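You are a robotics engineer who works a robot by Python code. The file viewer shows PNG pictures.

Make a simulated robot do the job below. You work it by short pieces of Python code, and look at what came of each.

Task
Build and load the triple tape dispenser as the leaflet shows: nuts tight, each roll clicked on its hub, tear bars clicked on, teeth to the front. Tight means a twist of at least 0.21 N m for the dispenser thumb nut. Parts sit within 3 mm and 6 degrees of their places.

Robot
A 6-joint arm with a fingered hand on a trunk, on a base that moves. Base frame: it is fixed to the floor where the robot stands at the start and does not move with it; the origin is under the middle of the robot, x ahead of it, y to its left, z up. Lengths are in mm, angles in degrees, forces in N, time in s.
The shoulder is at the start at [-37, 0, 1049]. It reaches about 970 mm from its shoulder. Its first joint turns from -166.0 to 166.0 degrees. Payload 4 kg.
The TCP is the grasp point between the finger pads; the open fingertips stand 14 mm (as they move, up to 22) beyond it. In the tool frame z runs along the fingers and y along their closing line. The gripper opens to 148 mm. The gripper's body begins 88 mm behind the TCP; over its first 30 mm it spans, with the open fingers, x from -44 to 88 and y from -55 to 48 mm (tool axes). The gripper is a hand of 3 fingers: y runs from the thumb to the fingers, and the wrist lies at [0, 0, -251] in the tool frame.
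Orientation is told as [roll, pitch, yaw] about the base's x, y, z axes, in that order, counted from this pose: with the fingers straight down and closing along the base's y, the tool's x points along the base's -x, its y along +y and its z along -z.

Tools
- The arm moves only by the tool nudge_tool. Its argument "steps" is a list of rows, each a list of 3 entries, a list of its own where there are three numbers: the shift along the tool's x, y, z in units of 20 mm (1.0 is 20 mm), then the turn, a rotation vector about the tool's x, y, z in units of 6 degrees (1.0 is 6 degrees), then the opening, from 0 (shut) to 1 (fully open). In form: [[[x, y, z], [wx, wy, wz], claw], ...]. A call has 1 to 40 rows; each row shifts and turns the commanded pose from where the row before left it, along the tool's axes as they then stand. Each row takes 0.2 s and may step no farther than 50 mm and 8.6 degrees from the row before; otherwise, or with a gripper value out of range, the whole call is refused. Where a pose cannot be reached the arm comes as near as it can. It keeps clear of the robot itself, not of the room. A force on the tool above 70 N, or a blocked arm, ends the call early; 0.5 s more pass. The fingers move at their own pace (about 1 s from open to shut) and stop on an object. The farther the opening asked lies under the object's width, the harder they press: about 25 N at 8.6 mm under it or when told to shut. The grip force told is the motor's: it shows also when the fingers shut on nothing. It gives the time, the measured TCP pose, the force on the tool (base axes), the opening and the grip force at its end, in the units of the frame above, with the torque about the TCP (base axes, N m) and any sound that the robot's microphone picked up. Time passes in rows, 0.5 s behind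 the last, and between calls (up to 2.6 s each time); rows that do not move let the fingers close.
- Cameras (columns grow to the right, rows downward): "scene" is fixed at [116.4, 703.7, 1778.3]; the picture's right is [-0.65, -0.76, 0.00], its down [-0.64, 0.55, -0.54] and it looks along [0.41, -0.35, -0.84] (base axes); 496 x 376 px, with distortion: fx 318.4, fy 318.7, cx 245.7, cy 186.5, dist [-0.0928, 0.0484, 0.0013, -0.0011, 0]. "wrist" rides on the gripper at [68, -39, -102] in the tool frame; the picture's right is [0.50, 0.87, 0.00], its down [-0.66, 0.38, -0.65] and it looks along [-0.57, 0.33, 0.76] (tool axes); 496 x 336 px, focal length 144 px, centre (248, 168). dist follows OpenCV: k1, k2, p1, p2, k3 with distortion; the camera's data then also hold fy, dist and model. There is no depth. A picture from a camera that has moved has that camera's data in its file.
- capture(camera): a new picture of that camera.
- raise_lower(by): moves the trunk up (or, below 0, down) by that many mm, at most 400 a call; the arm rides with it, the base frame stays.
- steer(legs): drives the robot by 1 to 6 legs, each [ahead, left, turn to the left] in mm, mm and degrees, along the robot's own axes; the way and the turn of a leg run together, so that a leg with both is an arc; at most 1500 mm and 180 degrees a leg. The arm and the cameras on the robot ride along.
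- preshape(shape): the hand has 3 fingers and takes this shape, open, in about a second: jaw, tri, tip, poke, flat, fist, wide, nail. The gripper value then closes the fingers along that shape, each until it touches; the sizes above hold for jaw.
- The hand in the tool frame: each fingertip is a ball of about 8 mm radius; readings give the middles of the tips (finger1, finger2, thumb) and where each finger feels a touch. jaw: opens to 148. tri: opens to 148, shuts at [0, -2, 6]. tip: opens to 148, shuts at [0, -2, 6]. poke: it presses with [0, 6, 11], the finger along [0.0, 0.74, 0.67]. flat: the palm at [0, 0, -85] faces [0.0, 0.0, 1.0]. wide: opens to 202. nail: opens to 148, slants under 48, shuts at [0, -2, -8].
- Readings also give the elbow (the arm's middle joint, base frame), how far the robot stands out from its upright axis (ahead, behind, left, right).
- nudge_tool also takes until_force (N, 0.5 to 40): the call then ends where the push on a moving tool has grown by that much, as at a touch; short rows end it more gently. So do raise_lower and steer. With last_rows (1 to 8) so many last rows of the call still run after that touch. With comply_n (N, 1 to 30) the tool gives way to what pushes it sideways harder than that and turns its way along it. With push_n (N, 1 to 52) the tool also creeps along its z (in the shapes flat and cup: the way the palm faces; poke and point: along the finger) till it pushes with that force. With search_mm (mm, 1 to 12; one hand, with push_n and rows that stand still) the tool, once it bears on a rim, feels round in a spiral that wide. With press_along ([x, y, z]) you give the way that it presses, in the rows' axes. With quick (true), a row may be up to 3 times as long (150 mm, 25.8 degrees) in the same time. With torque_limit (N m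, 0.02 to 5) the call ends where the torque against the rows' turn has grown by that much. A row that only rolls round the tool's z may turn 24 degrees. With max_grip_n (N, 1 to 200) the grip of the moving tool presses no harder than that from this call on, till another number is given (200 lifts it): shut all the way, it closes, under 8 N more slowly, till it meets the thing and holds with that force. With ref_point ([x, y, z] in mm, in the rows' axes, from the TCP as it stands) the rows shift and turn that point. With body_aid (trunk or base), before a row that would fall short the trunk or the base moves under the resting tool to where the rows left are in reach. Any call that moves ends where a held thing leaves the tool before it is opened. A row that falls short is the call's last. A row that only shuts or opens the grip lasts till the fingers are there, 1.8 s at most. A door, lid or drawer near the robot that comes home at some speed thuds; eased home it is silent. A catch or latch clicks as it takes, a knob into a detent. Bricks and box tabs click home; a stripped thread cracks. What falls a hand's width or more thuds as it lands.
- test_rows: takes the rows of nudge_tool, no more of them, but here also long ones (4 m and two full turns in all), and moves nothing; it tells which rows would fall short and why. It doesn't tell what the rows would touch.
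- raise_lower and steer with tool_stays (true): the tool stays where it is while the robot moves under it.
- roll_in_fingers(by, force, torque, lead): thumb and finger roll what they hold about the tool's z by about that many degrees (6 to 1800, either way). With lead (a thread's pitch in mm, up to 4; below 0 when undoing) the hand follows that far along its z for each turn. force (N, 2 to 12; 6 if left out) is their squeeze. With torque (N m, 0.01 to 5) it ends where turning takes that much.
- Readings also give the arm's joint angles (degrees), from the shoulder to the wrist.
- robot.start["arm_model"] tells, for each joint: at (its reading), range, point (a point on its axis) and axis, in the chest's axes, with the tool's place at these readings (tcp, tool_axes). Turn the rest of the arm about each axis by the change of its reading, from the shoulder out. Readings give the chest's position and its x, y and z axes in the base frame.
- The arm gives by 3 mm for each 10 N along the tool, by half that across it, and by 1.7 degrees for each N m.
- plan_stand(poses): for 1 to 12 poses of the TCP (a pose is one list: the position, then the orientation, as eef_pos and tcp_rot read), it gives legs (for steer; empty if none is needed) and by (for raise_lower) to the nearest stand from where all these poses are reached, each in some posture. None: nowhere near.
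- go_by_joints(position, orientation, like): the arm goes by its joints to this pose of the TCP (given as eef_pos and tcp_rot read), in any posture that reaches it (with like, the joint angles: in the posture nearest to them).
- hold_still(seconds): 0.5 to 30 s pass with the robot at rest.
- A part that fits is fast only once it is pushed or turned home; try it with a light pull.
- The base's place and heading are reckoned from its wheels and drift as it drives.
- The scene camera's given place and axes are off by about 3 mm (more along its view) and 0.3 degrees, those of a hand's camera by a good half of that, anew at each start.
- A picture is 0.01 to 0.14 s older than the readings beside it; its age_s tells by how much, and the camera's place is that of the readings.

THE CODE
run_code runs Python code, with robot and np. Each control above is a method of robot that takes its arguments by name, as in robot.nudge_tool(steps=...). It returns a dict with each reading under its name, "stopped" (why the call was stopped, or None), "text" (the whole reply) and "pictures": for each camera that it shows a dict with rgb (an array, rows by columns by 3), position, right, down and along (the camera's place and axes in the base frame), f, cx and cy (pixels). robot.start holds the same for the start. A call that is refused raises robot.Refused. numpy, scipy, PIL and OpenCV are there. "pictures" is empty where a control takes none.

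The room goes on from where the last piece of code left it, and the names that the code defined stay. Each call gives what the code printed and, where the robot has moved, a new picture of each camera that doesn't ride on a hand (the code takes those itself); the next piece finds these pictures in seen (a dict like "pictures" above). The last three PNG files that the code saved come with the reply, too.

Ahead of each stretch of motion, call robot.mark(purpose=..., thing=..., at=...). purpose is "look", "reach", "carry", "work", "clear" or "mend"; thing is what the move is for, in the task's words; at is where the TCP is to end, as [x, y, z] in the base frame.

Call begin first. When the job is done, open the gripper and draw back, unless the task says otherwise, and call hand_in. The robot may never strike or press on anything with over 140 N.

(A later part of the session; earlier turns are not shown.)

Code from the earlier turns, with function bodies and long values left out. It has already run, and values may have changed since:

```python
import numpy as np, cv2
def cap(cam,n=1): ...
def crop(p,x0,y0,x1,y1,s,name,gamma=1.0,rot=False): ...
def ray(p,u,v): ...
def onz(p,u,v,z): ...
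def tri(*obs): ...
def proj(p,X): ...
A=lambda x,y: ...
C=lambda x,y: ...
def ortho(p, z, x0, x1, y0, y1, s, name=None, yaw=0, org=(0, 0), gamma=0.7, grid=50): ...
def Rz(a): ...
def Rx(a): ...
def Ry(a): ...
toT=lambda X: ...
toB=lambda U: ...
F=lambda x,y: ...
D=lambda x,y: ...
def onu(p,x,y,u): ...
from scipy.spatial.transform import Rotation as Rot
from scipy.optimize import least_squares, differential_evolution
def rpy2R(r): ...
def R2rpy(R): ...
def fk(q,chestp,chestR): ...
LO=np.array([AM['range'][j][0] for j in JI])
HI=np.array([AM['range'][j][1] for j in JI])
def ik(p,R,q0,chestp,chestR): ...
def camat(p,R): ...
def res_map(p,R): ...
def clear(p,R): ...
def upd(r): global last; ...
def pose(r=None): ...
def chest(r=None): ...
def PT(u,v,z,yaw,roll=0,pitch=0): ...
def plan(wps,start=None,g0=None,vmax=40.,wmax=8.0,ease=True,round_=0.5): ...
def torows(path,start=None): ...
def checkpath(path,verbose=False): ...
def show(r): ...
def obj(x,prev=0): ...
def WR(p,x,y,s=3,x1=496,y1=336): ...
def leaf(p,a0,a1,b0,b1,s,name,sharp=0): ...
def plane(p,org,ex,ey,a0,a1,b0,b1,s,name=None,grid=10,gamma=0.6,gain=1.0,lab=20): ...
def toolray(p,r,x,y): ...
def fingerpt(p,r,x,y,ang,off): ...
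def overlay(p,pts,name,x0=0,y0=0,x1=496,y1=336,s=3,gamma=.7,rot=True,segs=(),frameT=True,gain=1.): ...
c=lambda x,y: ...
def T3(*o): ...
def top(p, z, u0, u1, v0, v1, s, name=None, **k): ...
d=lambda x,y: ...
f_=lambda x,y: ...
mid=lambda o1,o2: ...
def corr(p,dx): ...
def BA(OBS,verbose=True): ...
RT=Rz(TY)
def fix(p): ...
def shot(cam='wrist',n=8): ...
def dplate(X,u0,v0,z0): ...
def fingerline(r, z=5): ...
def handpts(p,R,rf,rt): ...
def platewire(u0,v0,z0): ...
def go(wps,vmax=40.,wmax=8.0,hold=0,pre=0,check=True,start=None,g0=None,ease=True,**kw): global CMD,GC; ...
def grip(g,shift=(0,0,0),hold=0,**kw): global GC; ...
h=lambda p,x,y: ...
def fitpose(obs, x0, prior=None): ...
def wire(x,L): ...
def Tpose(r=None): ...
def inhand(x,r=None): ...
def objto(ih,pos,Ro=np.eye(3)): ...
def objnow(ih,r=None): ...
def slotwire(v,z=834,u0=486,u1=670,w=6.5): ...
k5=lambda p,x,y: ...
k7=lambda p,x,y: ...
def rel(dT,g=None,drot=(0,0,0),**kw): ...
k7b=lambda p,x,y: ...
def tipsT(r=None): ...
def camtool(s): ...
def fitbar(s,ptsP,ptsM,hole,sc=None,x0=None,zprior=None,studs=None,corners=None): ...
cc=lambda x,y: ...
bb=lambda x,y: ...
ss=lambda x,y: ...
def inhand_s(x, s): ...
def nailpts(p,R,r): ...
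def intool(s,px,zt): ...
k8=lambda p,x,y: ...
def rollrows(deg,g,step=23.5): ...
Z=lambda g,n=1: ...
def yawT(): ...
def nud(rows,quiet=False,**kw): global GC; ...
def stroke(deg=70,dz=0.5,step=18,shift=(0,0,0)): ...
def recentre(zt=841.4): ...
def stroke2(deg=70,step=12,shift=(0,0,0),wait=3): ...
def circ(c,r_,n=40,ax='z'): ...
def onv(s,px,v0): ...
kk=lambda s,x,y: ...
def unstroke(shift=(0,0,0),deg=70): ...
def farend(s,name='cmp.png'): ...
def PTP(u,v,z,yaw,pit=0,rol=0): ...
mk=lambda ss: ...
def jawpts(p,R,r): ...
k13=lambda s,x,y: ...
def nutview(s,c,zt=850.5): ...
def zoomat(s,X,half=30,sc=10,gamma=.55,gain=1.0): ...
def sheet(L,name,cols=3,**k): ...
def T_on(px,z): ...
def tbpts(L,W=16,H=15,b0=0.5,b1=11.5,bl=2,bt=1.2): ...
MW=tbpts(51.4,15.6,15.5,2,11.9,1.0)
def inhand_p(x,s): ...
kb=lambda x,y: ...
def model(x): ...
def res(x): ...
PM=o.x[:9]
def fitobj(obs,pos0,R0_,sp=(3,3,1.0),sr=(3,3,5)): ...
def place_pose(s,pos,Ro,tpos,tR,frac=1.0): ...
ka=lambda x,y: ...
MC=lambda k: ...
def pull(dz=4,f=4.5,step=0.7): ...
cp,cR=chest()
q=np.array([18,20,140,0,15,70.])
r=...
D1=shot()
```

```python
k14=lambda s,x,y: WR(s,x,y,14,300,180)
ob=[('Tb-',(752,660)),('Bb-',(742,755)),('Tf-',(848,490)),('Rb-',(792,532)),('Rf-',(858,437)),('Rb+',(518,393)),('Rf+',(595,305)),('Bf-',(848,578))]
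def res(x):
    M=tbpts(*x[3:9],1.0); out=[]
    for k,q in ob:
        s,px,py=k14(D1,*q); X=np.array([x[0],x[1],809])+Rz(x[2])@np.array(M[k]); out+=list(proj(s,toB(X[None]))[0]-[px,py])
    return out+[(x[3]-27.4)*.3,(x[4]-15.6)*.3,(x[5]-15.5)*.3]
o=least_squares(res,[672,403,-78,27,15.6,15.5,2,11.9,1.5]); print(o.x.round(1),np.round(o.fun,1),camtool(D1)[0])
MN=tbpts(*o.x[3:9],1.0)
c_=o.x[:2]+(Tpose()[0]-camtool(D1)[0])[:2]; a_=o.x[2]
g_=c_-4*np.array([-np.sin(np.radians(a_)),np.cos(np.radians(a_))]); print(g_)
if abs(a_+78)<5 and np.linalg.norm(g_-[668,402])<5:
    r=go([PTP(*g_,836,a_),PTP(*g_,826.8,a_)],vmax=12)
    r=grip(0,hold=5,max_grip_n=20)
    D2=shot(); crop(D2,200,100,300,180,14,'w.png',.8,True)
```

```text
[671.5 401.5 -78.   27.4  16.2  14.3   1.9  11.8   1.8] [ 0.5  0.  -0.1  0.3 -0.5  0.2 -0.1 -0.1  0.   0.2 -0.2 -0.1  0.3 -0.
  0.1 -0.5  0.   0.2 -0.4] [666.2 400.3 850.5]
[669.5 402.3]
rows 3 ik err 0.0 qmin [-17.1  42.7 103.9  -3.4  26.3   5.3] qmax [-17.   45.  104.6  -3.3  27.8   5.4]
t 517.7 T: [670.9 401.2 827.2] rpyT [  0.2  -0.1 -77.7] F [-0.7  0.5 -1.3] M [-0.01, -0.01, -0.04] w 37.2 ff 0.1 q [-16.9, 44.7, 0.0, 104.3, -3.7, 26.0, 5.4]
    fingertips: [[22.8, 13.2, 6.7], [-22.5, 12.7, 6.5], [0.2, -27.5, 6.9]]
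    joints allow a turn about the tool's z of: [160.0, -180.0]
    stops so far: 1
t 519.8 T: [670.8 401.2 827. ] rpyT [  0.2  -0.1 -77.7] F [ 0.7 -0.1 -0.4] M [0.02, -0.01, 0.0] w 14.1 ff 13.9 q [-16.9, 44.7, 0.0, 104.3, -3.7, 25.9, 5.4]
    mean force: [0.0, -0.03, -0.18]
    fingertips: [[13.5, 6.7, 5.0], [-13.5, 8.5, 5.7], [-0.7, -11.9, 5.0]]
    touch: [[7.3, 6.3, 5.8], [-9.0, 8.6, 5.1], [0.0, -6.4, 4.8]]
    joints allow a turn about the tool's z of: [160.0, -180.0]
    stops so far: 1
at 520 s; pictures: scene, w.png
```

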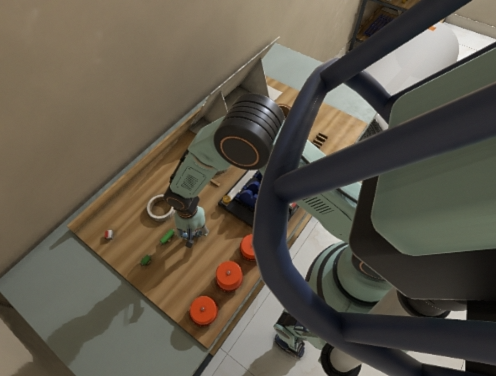

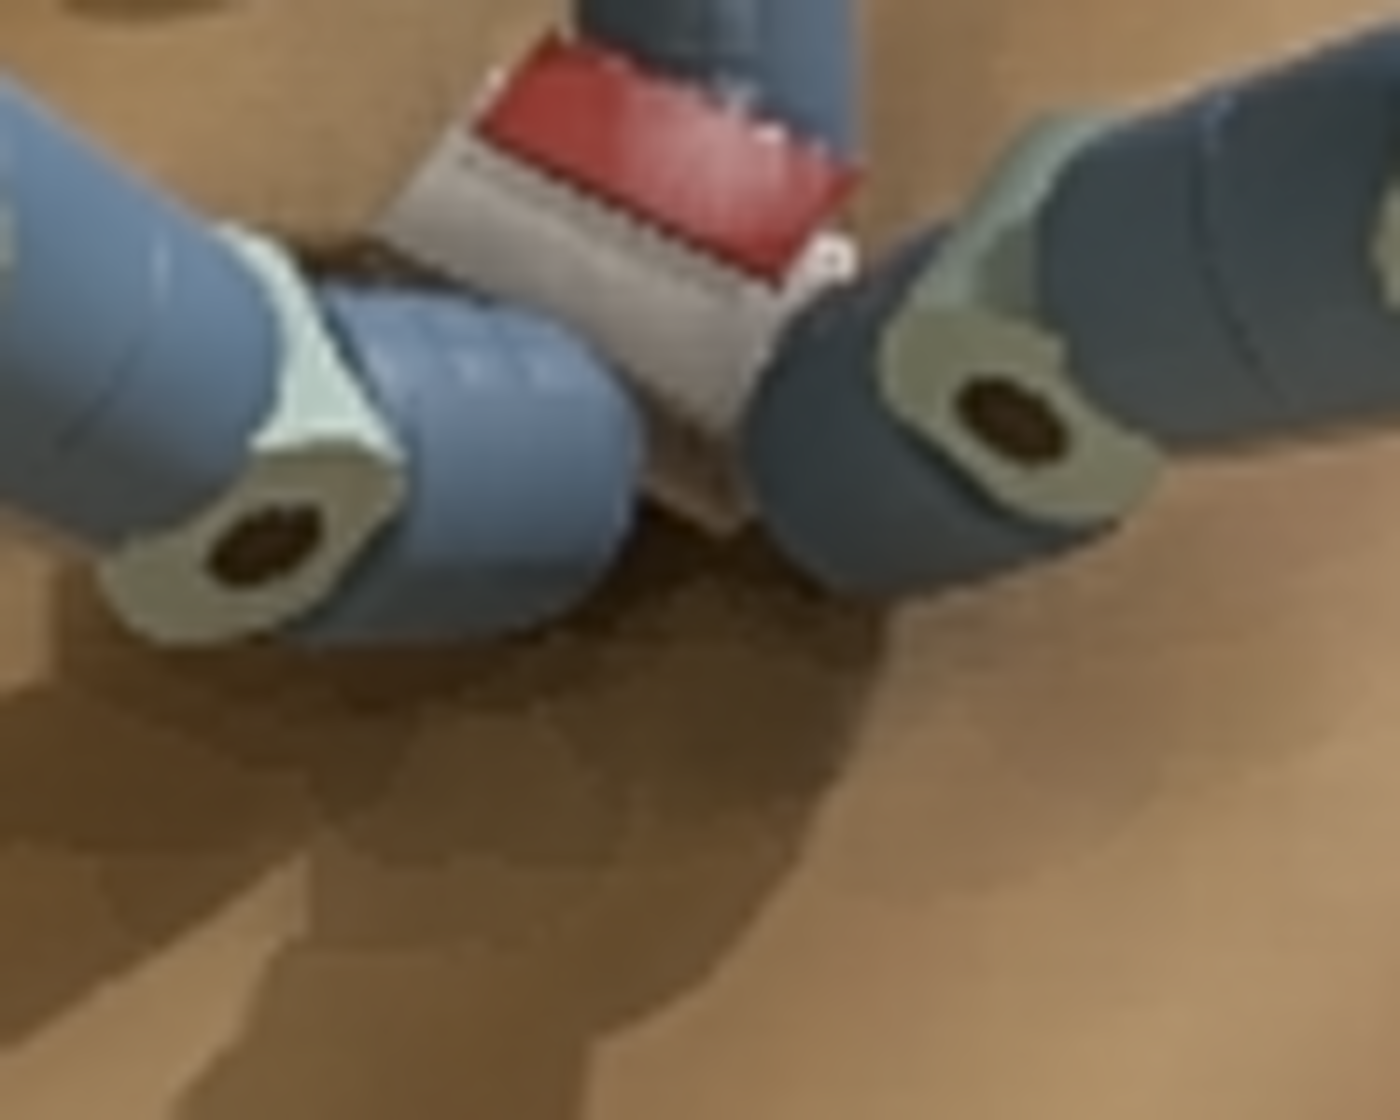

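```python
ob=[('Tb+',(378,232)),('Tf+',(497,75)),('Rb+',(468,127)),('Rf+',(548,28)),('Rf-',(868,178)),('Rb-',(783,290)),('Tf-',(850,245)),('Bb-',(725,540)),('Tb-',(725,432))]
Pc,Rc=camtool(D2)
pos,Ro=fitobj([(MN[k],k14(D2,*q)) for k,q in ob],np.array([Pc[0]+6,Pc[1]+1,809.3]),Rz(-78),sp=(4,4,1),sr=(5,5,5))
IH=(Rc.T@(pos-Pc),Rc.T@Ro); print(IH[0],Rot.from_matrix(IH[1]).as_euler('xyz',degrees=True))
hv=objto(IH,[457.5,186.5,890],Rz(180)); print(toT(hv[0]),R2rpy(RT.T@hv[1]))
```

```text
pos [678.2 399.9 812.5] rpy [  4.7  -3.7 -77.5] sd [0.5 0.4 0.6 1.2 1.  0.7] rms 0.45
[-2.6  9.1 15.7] [-175.5    3.6  179.7]
[459.2 194.3 906.5] [ -4.6   3.6 179.5]
at 520 s; pictures: none, as the robot has not moved
```

```python
robot.mark(purpose='carry',thing='narrow tear bar onto the left post',at=toB([458,194,879]).tolist())
r=go([PTP(670,400,850,-78),PTP(630,355,905,-105),PTP(520,255,935,-152),PTP(470,203,928,-175,1),PTP(458.5,194,906,-180,1.5)],vmax=35,wmax=8.2,hold=1)
D3=shot(n=16); crop(D3,170,80,330,220,8,'w.png',.5,True)
```

```text
rows 15 ik err 0.0 qmin [-16.8  14.4 104.5  -3.2  13.    5. ] qmax [ 14.1  42.5 145.2   3.7  29.8  69.8]
t 523.2 T: [455.6 196.4 906.2] rpyT [ -0.1  -1.6 179.7] F [ 0.4 -0.3  0.1] M [0.0, 0.02, 0.01] w 14.0 ff 14.4 q [14.1, 17.8, 0.0, 145.8, 3.6, 13.0, 70.2]
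    fingertips: [[13.5, 6.7, 5.0], [-13.5, 8.5, 5.7], [-0.2, -10.6, 4.0]]
    touch: [[8.6, 7.2, 4.8], [-8.9, 8.0, 4.7], [0.5, -5.0, 5.1]]
    joints allow a turn about the tool's z of: [100.0, -240.0]
    stops so far: 1
at 523 s; pictures: scene, w.png
```

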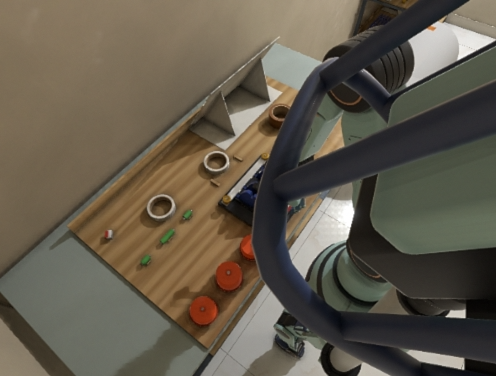

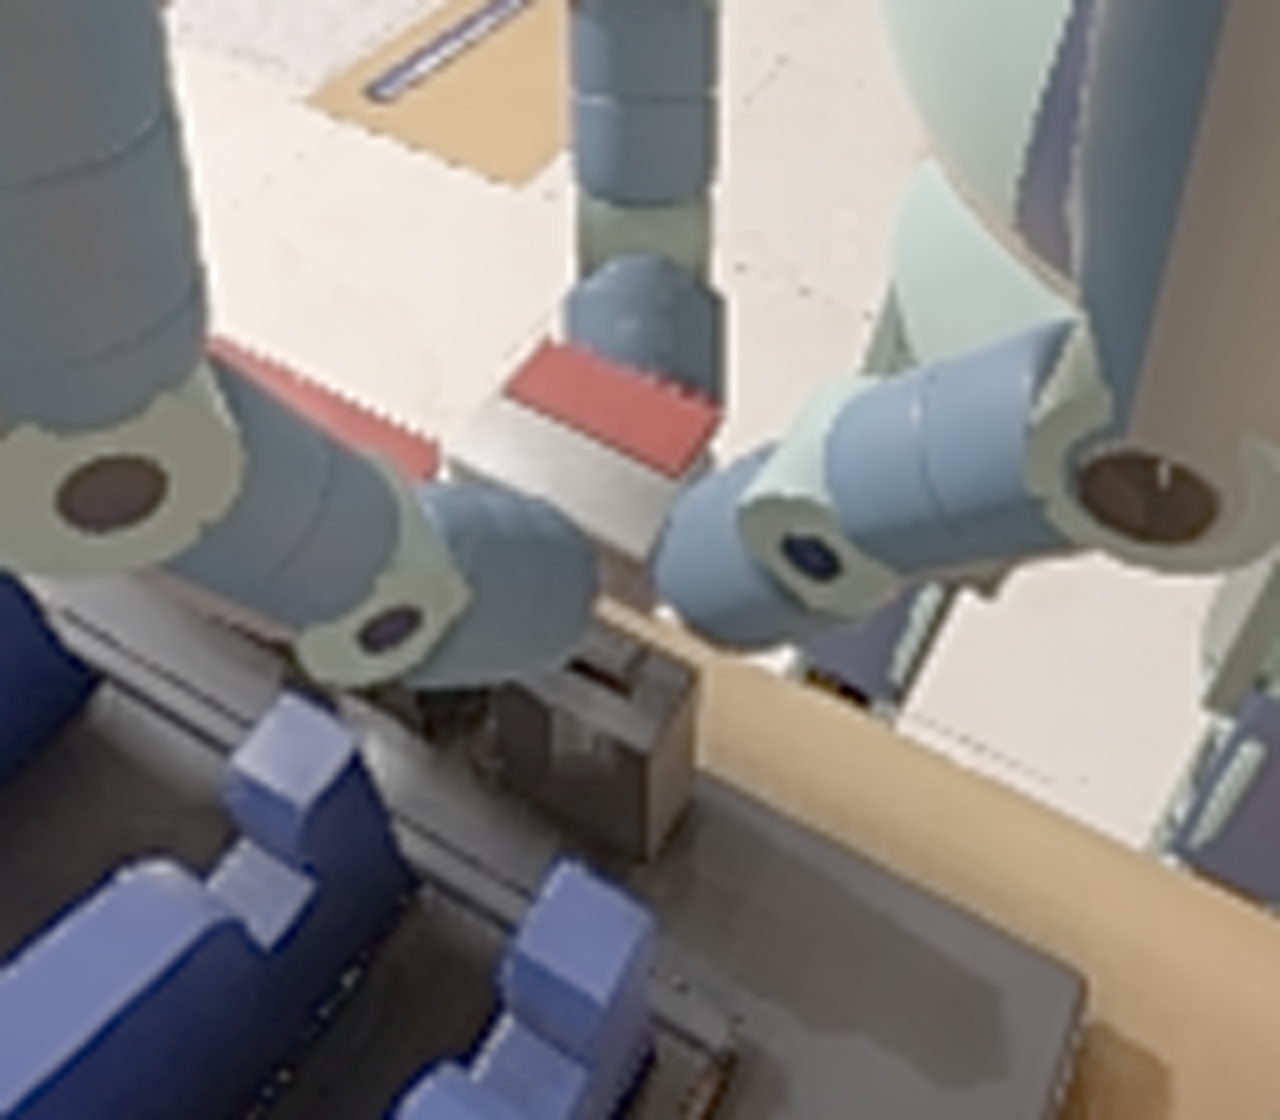

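```python
crop(D3,232,85,312,185,14,'a.png',.55,True)
```

```text
at 523 s; pictures: a.png
```

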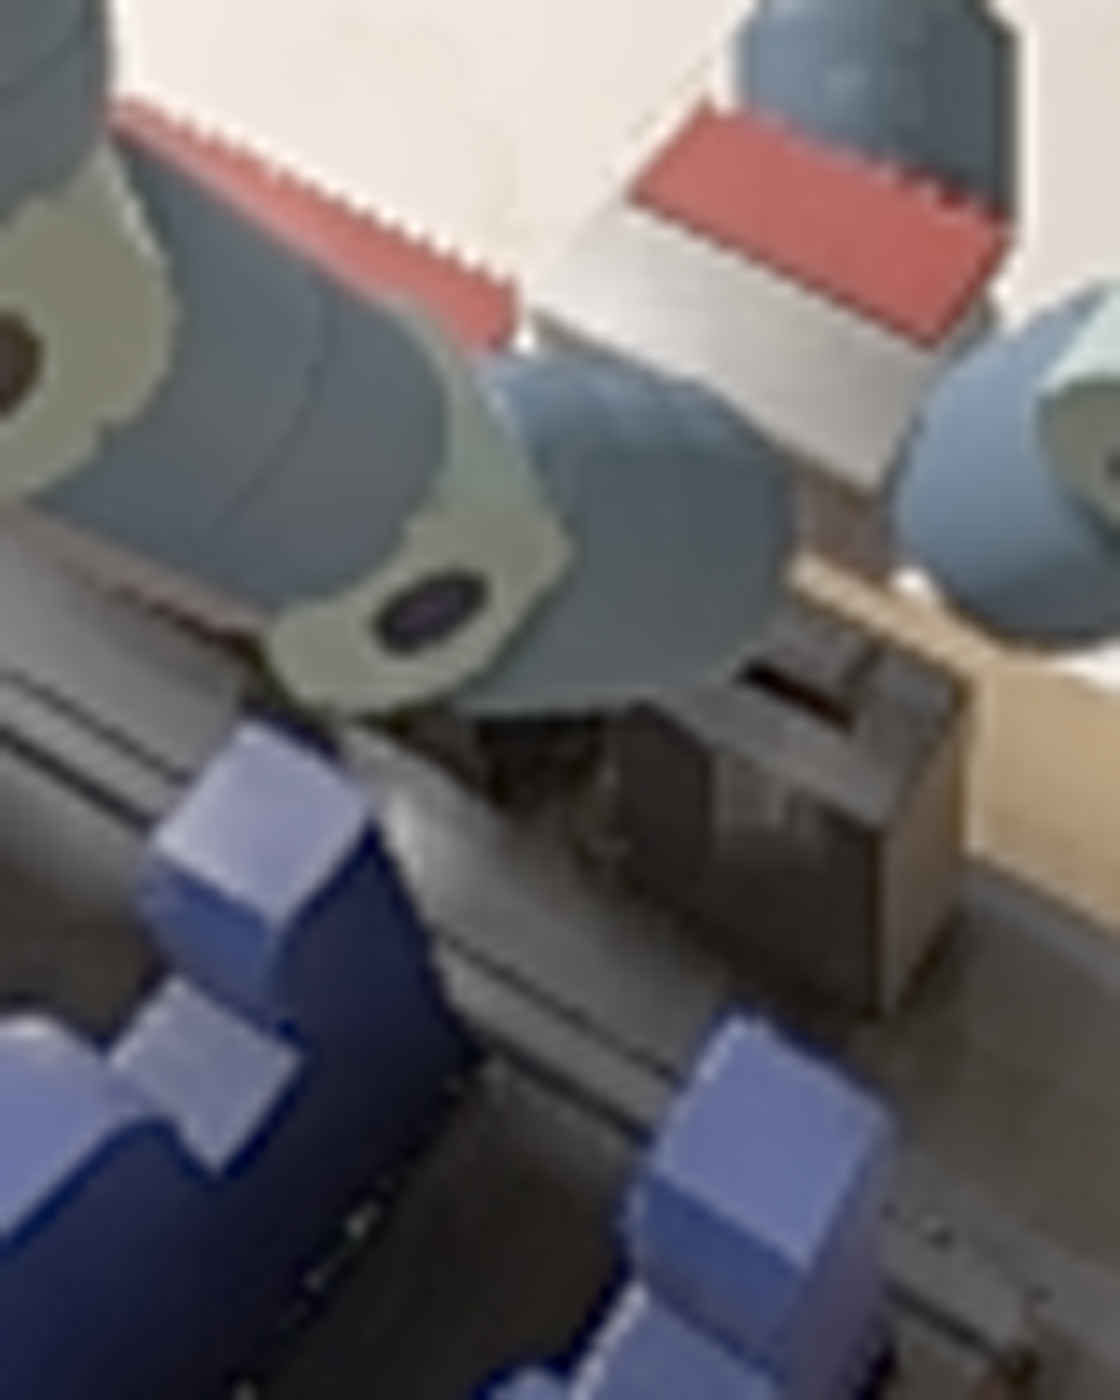

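```python
ka=lambda x,y: WR(D3,x,y,14,312,185)
M=model(PM); M.update({'P3fl':(486.6,172.6,876),'P3fr':(486.6,160.6,876),'P3br':(496.6,160.6,876),'P3bl':(496.6,172.6,876),'LblB':(PM[2],187.65+PM[3],PM[5])})
ob=[('Lbl',(882,828)),('Lfl',(968,685)),('Lbr',(640,703)),('LblB',(882,1018)),('P3fr',(248,720)),('P3fl',(372,790)),('P3bl',(278,925)),('P3br',(153,850)),('P4fr',(738,1010)),('P4fl',(890,1110)),('P4bl',(803,1262)),('P4br',(652,1170))]
MC=lambda k: np.array(M[k])-[457.45,187.65,862.6]
pp,Rp_=fitobj([(MC(k),ka(*q)) for k,q in ob],np.array([457.5,186.5,862.]),Rz(0),sp=(2,2,1),sr=(.3,.3,.3))
pp2,_=fitobj([(MC(k),ka(*q)) for k,q in ob[:4]],np.array([457.5,186.5,pp[2]]),Rz(0),sp=(2,2,.2),sr=(.3,.3,.3))
ob=[('Tb+',(530,305)),('Rb+',(627,197)),('Rf+',(705,100)),('Rf-',(1015,230)),('Rb-',(935,350)),('Tb-',(872,492)),('Bb-',(880,590))]
Pc,Rc=camtool(D3); print(Pc)
pos,Ro=fitobj([(MN[k],ka(*q)) for k,q in ob],Pc+Rc@np.array([-2,9,16]),Rc@Rx(180)@Rz(180),sp=(3,3,1),sr=(3,3,5))
print('in hand',Rc.T@(pos-Pc))
print('wide blade corner',toT(onz(*ka(515,280),878.2)))
```

```text
pos [455.2 188.3 860.9] rpy [ 0.7 -0.1 -0.4] sd [0.2 0.2 0.5 0.2 0.2 0.2] rms 0.71
pos [455.2 189.  860.7] rpy [0.1 0.1 0.2] sd [0.2 0.2 0.2 0.3 0.3 0.3] rms 0.75
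[455.2 195.6 907.2]
pos [451.5 186.1 891.7] rpy [  1.5  -7.4 178.8] sd [0.5 0.4 0.6 1.  1.1 0.7] rms 0.3
in hand [-3.2  9.5 15.6]
wide blade corner [442.5 153.9 878.2]
at 523 s; pictures: none, as the robot has not moved
```

```python
def tbwire(M):
    q=lambda *ks:[M[k] for k in ks]
    return [q('Tb-','Tb+','Tf+','Tf-','Tb-'),q('Bb-','Bb+','Bf+','Bf-','Bb-'),q('Rb-','Rb+','Rf+','Rf-','Rb-'),q('Tb-','Bb-'),q('Tb+','Bb+'),q('Tf-','Bf-'),q('Tf+','Bf+')]
def place(L,pos,Ro): return [np.array(l,float)@Ro.T+pos for l in L]
segs=place(tbwire(MW),np.array([455.2,188.7-53.75,860.8]),Rz(180))+place(tbwire(MN),pos,Ro)
segs+=place([[MC(k) for k in ('Lfl','Lfr','Lbr','Lbl','Lfl')],[MC(k) for k in ('P3fl','P3fr','P3br','P3bl','P3fl')],[MC(k) for k in ('P4fl','P4fr','P4br','P4bl','P4fl')]],pp,Rp_)
_=overlay(D3,[],'a.png',232,85,312,185,14,.55,segs=segs)
```

```text
at 523 s; pictures: a.png
```

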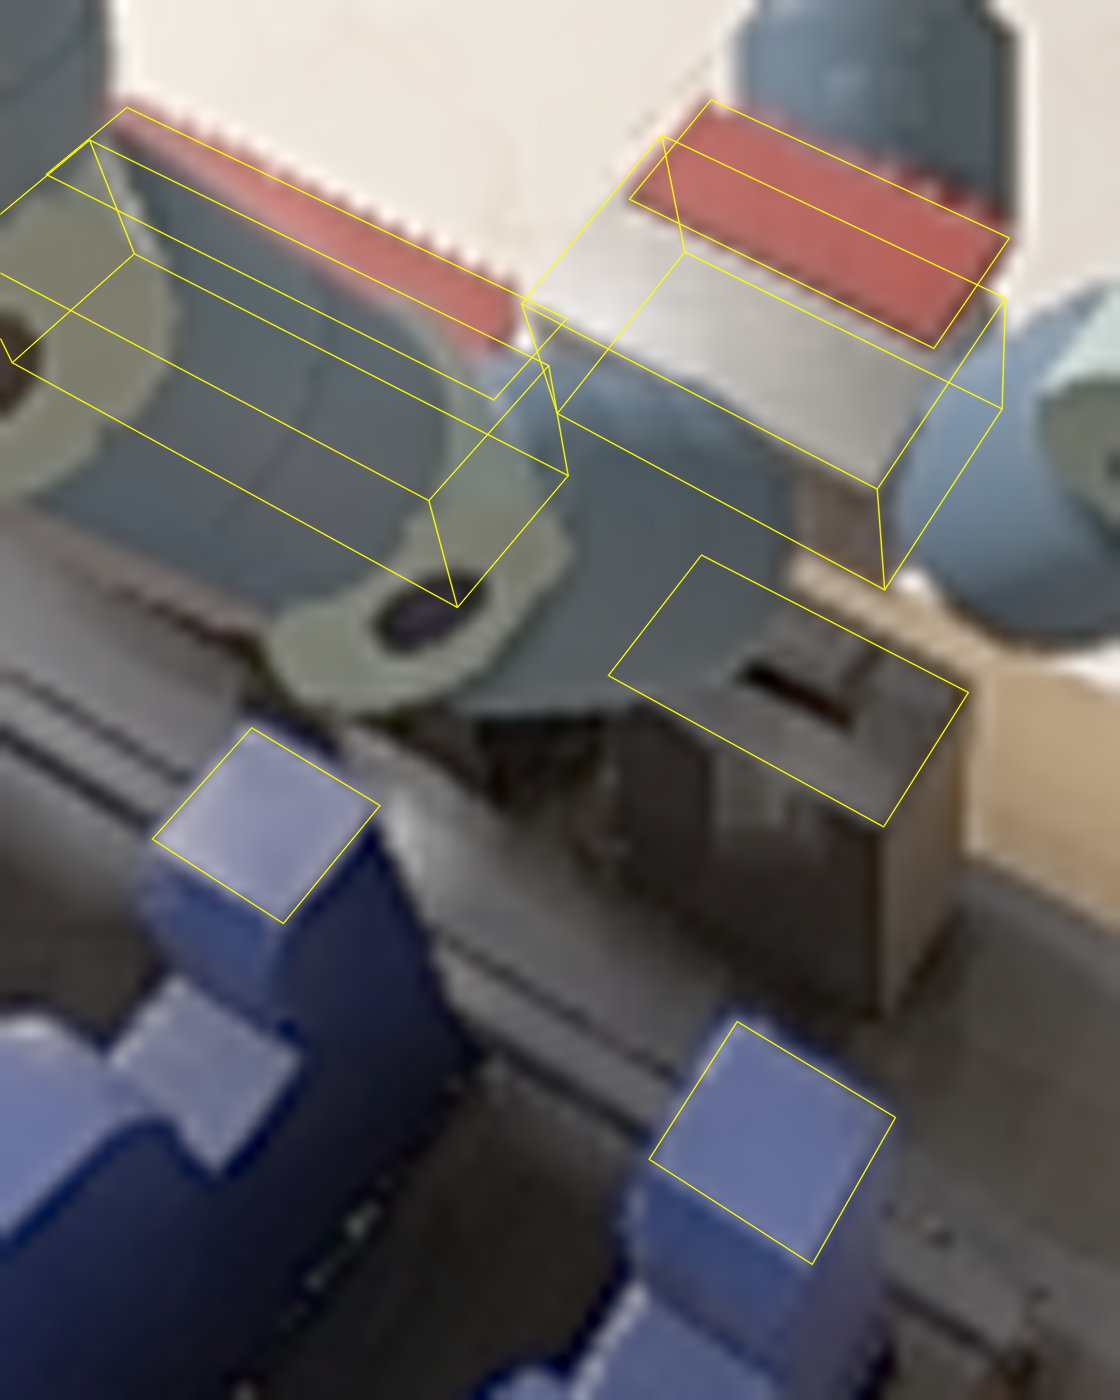

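```python
tR=Ry(-2.2)@Rz(1.0)@Ro
w_=place_pose(D3,pos,Ro,[454.9,188.7,873.5],tR); print(toT(w_[0]),R2rpy(RT.T@w_[1]),Rot.from_matrix(tR).as_euler('xyz',degrees=True))
path=plan([w_,(w_[0]-[0,0,15],w_[1])],g0=0,vmax=4,wmax=1); checkpath(path,True); print(robot.test_rows(steps=torows(path))['text'])
```

```text
[458.2 199.  888.1] [  -0.1    0.6 -179.3] [  1.5  -5.2 179.8]
[456.  196.8 904.2] [ 13.9  18.3 145.8   4.5  12.2  69.4] 0.0
[456.8 197.6 900.6] [ 13.8  19.  146.1   5.6  10.9  68.2] 0.0
[457.4 198.3 897. ] [ 13.7  19.6 146.3   7.    9.6  66.6] 0.0
[457.9 198.8 893.3] [ 13.6  20.3 146.5   9.    8.3  64.6] 0.0
[458.2 199.  889.7] [ 13.7  21.  146.8  11.7   7.   61.6] 0.0
[458.2 199.  886. ] [ 13.7  21.7 146.9  14.1   6.   59.1] 0.0
[458.2 199.  882.3] [ 13.7  22.5 146.8  15.9   5.3  57.3] 0.0
[458.2 199.  878.5] [ 13.7  23.3 146.8  18.3   4.6  54.9] 0.0
[458.2 199.  874.8] [ 13.6  24.1 146.7  21.6   4.   51.6] 0.0
[458.2 199.  873.1] [ 13.6  24.4 146.6  23.4   3.7  49.8] 0.0
rows 10 ik err 0.0 qmin [ 13.6  18.3 145.8   4.5   3.7  49.8] qmax [ 13.9  24.4 146.9  23.4  12.2  69.4]
every row is in reach
fingertips at the last pose, as now bent (base frame): [[417.0, 294.0, 869.0], [391.0, 286.0, 869.0], [400.0, 308.0, 869.0]]
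at 523 s; pictures: scene
```

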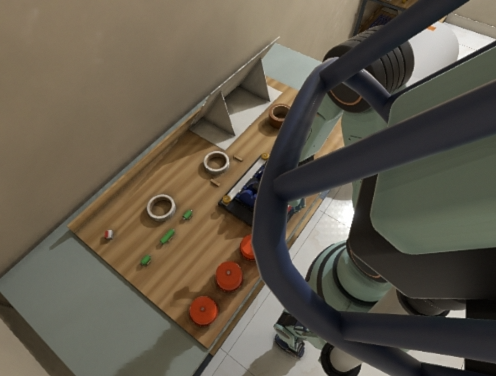

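```python
tR=Ry(-1.5)@Rz(1.0)@Ro
r=go([place_pose(D3,pos,Ro,[454.9,188.7,873.5],tR)],vmax=4,wmax=1,hold=1)
D4=shot(n=16); crop(D4,232,85,312,185,14,'a.png',.55,True)
```

```text
rows 6 ik err 0.0 qmin [ 13.5  18.4 145.8   4.4   7.4  63.6] qmax [ 13.9  21.4 146.4   9.7  12.3  69.5]
t 524.8 T: [459.2 198.4 888.1] rpyT [   0.3   -0.2 -179.2] F [-0.   0.4 -0.4] M [-0.02, -0.03, 0.01] w 14.0 ff 14.0 q [13.6, 21.2, 0.0, 146.3, 6.6, 7.6, 66.5]
    fingertips: [[13.5, 6.7, 5.0], [-13.5, 8.5, 5.7], [-0.2, -10.6, 4.0]]
    touch: [[8.5, 6.8, 5.5], [-9.1, 7.9, 4.5], [0.3, -5.3, 4.9]]
    joints allow a turn about the tool's z of: [110.0, -240.0]
    stops so far: 1
at 525 s; pictures: scene, a.png
```

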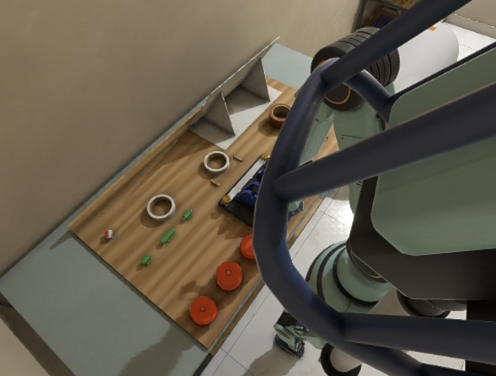

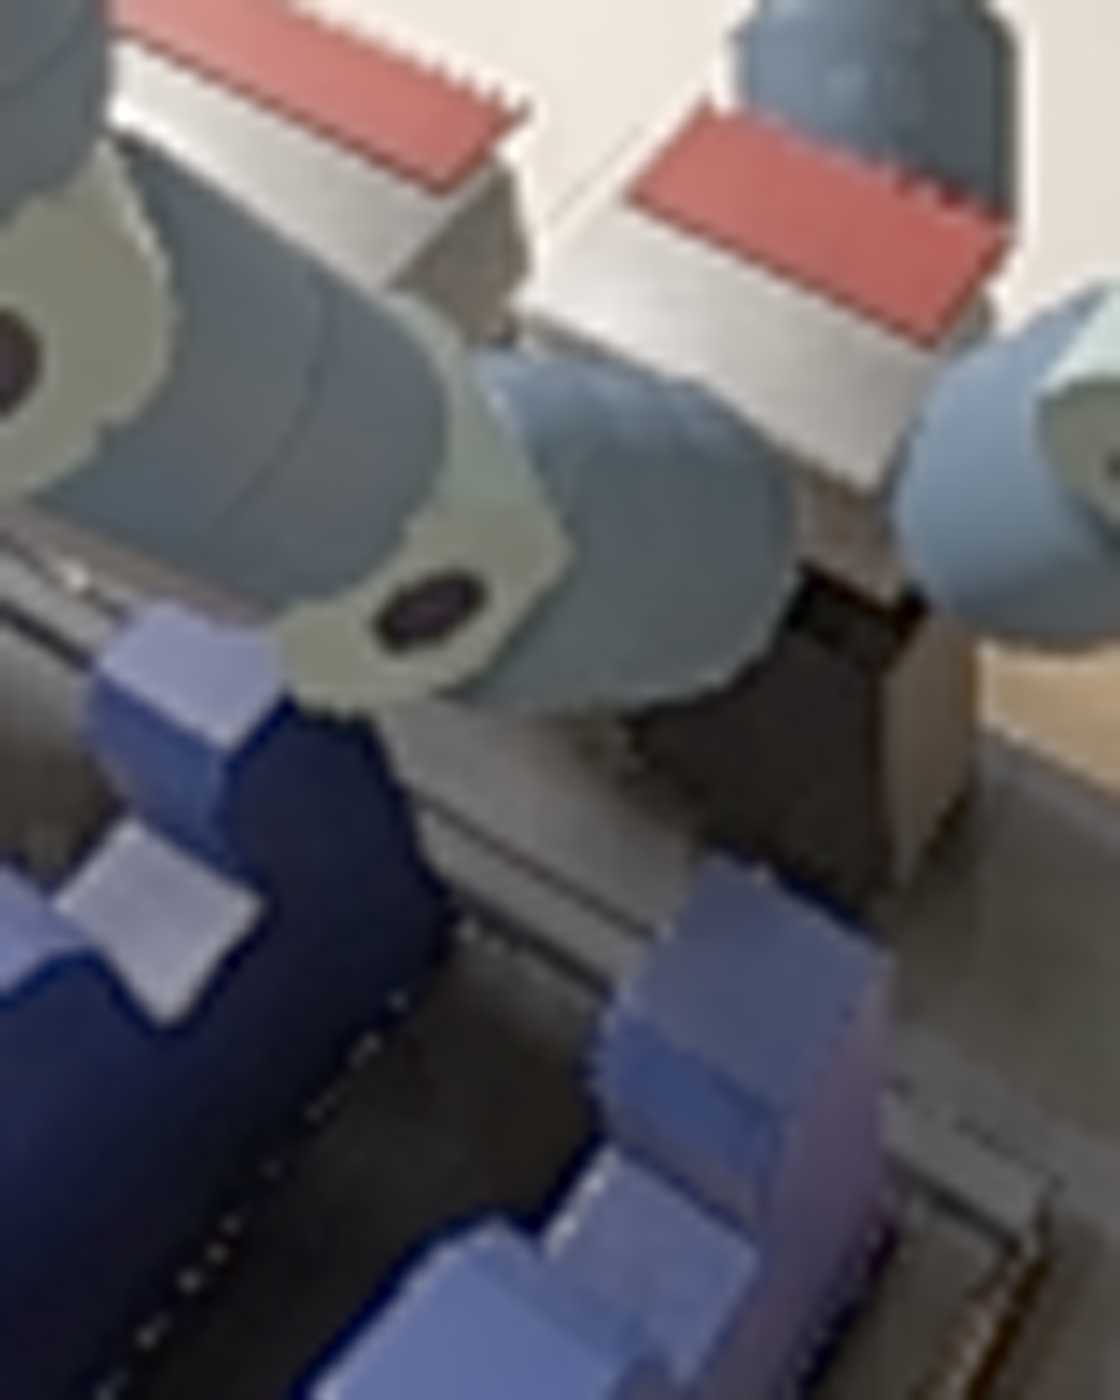

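```python
ka=lambda x,y: WR(D4,x,y,14,312,185)
wd=lambda k: np.array([0,-53.75,0])+Rz(180)@np.array(MW[k])
ob=[(MC(k),ka(*q)) for k,q in [('Lbl',(888,685)),('LblB',(900,890)),('P3bl',(228,748)),('P3br',(95,672)),('P4fl',(892,955)),('P4bl',(790,1115)),('P4br',(615,1015)),('P4fr',(715,850))]]
ob+=[(wd(k),ka(*q)) for k,q in [('Rf-',(530,110)),('Rb-',(445,195)),('Tf-',(505,165)),('Tb-',(385,285))]]
pp,Rp_=fitobj(ob,np.array([455.2,188.5,861.]),Rz(0),sp=(2,2,1),sr=(.3,.3,.3))
Pc3,Rc3=camtool(D3); Pc,Rc=camtool(D4); pos4=Pc+Rc@Rc3.T@(pos-Pc3); print(pos4)
d_=pp-pos4+[-0.3,0.2,0]; print(d_)
if np.abs(d_[:2]).max()<1.5:
    r=go([rel([d_[0],d_[1],-2.5]),rel([d_[0],d_[1],-16])],vmax=2.5,until_force=7)
    D5=shot(); crop(D5,232,85,312,185,14,'a.png',.55,True)
```

```text
pos [458.7 188.9 863.7] rpy [0.2 0.5 0.1] sd [0.2 0.2 0.3 0.2 0.2 0.1] rms 0.64
[457. 188. 874.]
[  1.4   1.1 -10.3]
rows 8 ik err 0.0 qmin [ 12.9  21.7 145.7   6.4   4.6  63.8] qmax [ 13.1  24.8 146.1  10.    7.4  67.3]
t 526.4 T: [460.7 199.  884.4] rpyT [   0.3   -0.2 -179.2] F [-0.2 -0.8  0.2] M [0.01, -0.0, 0.0] w 14.0 ff 19.0 q [13.2, 22.3, 0.0, 146.0, 7.0, 6.8, 66.5]
    fingertips: [[11.7, 7.0, 4.9], [-13.5, 8.5, 5.7], [-0.3, -9.9, 4.1]]
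    touch: [[5.8, 6.7, 5.0], [-8.8, 9.0, 6.2], [0.2, -4.5, 4.0]]
    joints allow a turn about the tool's z of: [110.0, -240.0]
    stops so far: 1
    stopped in row 5: the force on the tool changed by as much as was asked; the commanded pose now lies on the row's line, as far along as the tool got
at 526 s; pictures: scene, a.png
```

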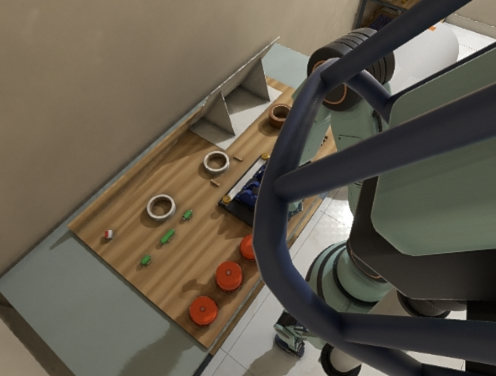

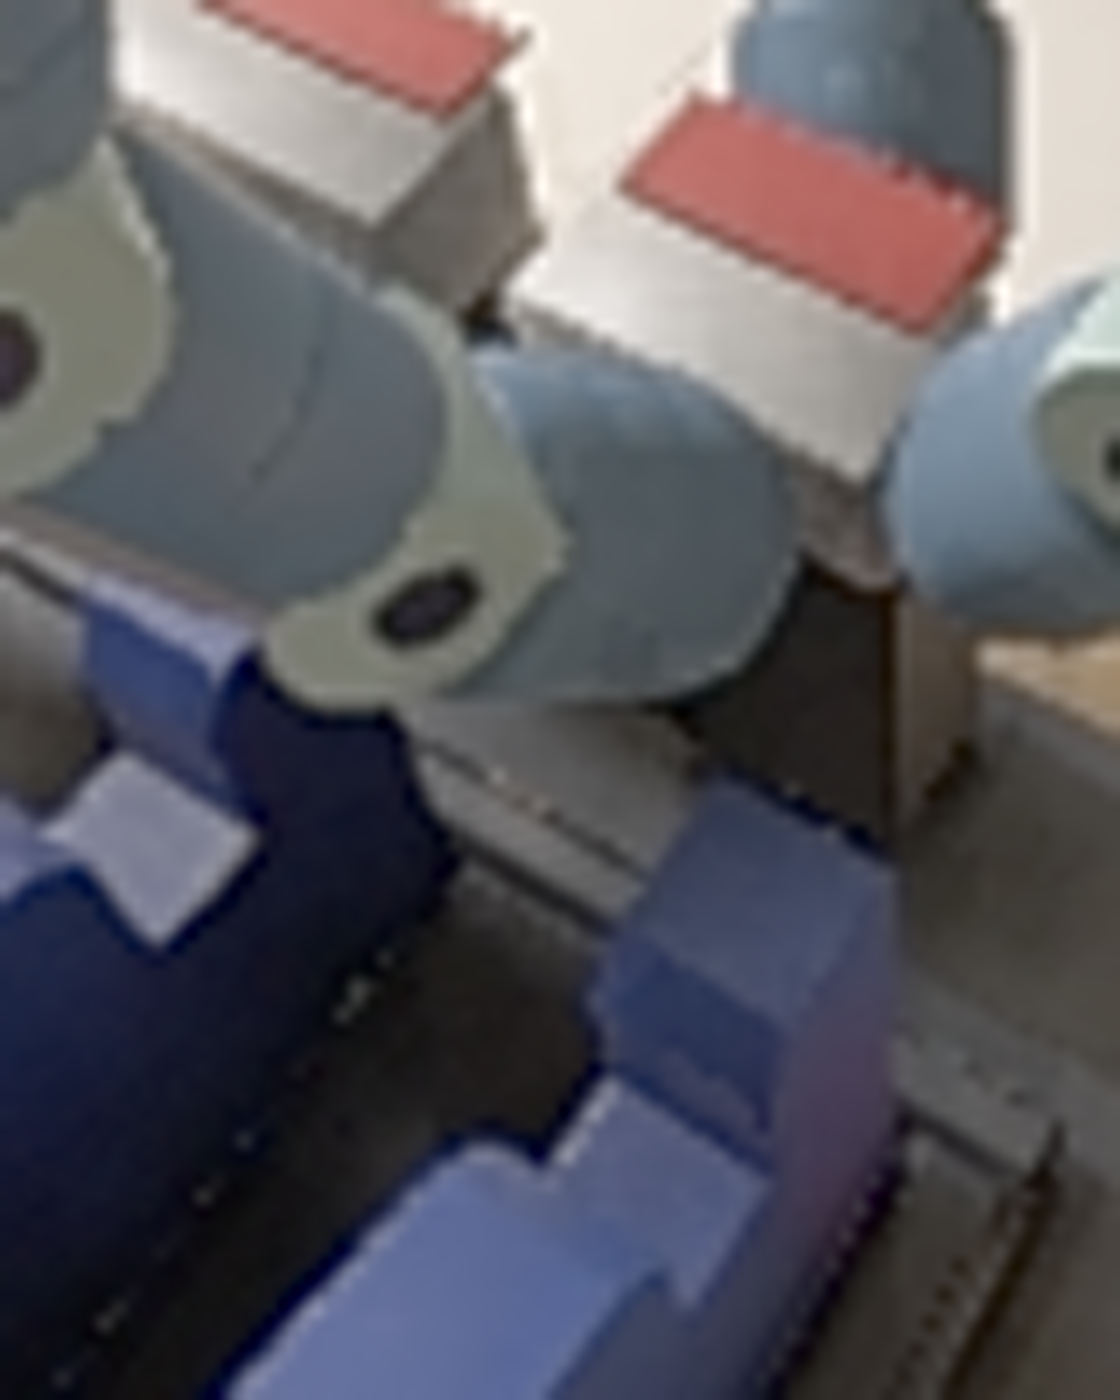

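```python
D5=shot(n=16); ka=lambda x,y: WR(D5,x,y,14,312,185)
ob=[(MC(k),ka(*q)) for k,q in [('LblB',(902,850)),('P3bl',(218,680)),('P4fl',(895,878)),('P4bl',(790,1030)),('P4br',(640,930)),('P4fr',(720,775))]]
ob+=[(wd(k),ka(*q)) for k,q in [('Rf-',(528,35)),('Rb-',(440,122)),('Tf-',(505,92)),('Tb-',(372,225)),('Bf-',(538,235))]]
pp,Rp_=fitobj(ob,np.array([458,188.5,862.5]),Rz(0),sp=(2,2,1),sr=(.3,.3,.3))
Pc,Rc=camtool(D5); print(Pc)
obh=[(MN[k],ka(*q)) for k,q in [('Tb+',(505,290)),('Rb+',(615,185)),('Rf+',(695,92)),('Rf-',(1008,222)),('Rb-',(920,338)),('Tb-',(860,482)),('Bb-',(880,592))]]
for dz in (5,6.5,8):
    p_,R_=fitobj(obh,pp+[0,0,dz],Ry(-4)@Rz(180),sp=(3,3,.1),sr=(3,3,5)); print(dz,p_-pp,Rc.T@(p_-Pc))
p_,R_=fitobj(obh,pp+[0,0,7],Ry(-4)@Rz(180),sp=(3,3,3),sr=(3,3,5)); print(p_-pp)
segs=place(tbwire(MW),pp+Rp_@[0,-53.75,0],Rp_@Rz(180))+place(tbwire(MN),pp+[0,0,7],Rp_@Rz(180))
_=overlay(D5,[],'a.png',232,95,312,200,14,.55,segs=segs)
```

```text
pos [458.  189.9 864.3] rpy [0.4 0.  0.6] sd [0.2 0.2 0.4 0.2 0.2 0.1] rms 0.56
[461.1 199.4 884. ]
pos [458.7 189.3 869.3] rpy [  0.8  -4.6 179.8] sd [0.3 0.3 0.1 1.  1.1 0.6] rms 0.37
5 [ 0.7 -0.6  5. ] [-2.5 10.  14.7]
pos [459.7 190.2 870.8] rpy [  0.2  -4.5 179.5] sd [0.3 0.2 0.1 0.9 1.1 0.6] rms 0.3
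6.5 [1.7 0.3 6.5] [-1.5  9.2 13.2]
pos [460.6 191.  872.3] rpy [ -0.6  -4.4 179.1] sd [0.3 0.2 0.1 0.9 1.1 0.6] rms 0.28
8 [2.6 1.1 8. ] [-0.6  8.3 11.7]
pos [460.5 190.9 872.1] rpy [ -0.5  -4.4 179.2] sd [0.6 0.5 0.7 1.  1.1 0.6] rms 0.28
[2.5 1.  7.8]
at 526 s; pictures: a.png
```

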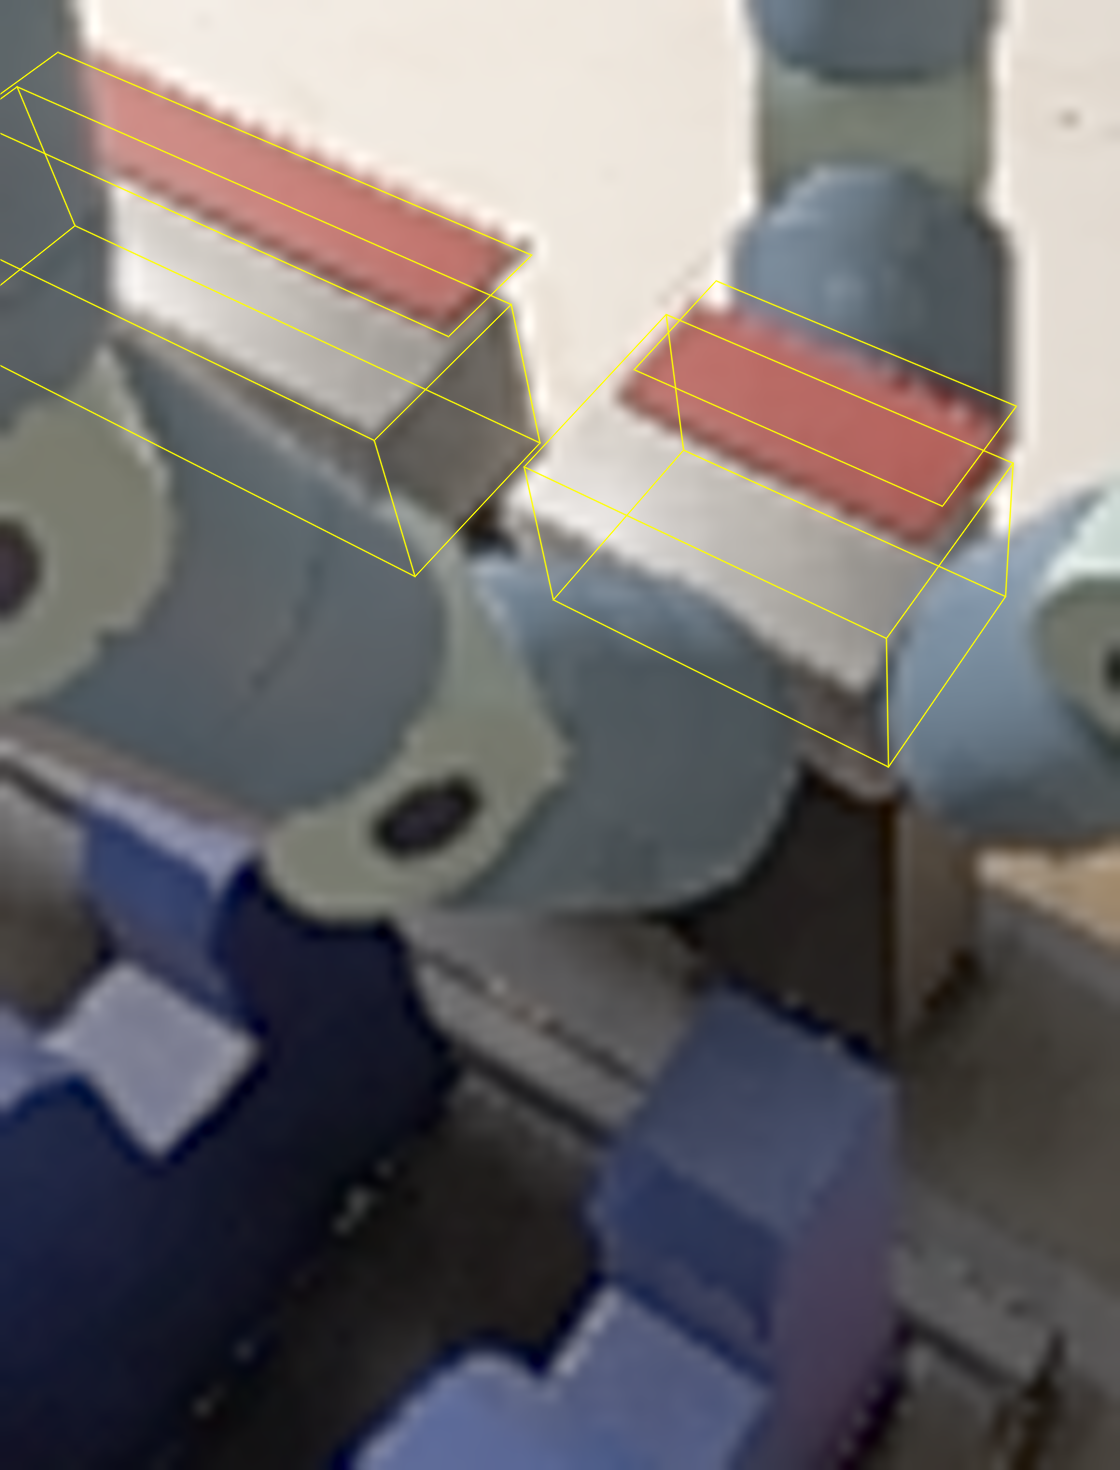

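```python
r=go([rel([-1.0,-0.3,0.8]),rel([-1.9,-0.5,0]),rel([-1.9,-0.5,-11])],vmax=2.0,until_force=7)
D6=shot(n=16); crop(D6,232,95,312,200,14,'a.png',.55,True)
```

```text
rows 8 ik err 0.0 qmin [ 13.1  22.1 146.    6.8   4.7  63.3] qmax [ 13.2  24.5 146.2  10.2   7.   66.8]
t 528.5 T: [458.  197.9 877.5] rpyT [   0.3   -0.1 -179.3] F [-0.5  0.1  1.1] M [-0.02, -0.06, 0.0] w 14.6 ff 20.7 q [13.5, 23.6, 0.0, 146.4, 10.0, 5.1, 63.3]
    fingertips: [[11.7, 7.0, 4.9], [-13.5, 8.5, 5.7], [-0.4, -8.9, 4.1]]
    touch: [[7.2, 7.6, 4.8], [-10.2, 8.8, 4.1], [-0.5, -4.1, 4.1]]
    joints allow a turn about the tool's z of: [120.0, -240.0]
    heard: snap
    stops so far: 1
    stopped in row 8: the force on the tool changed by as much as was asked; the commanded pose now lies on the row's line, as far along as the tool got
at 529 s; pictures: scene, a.png
```

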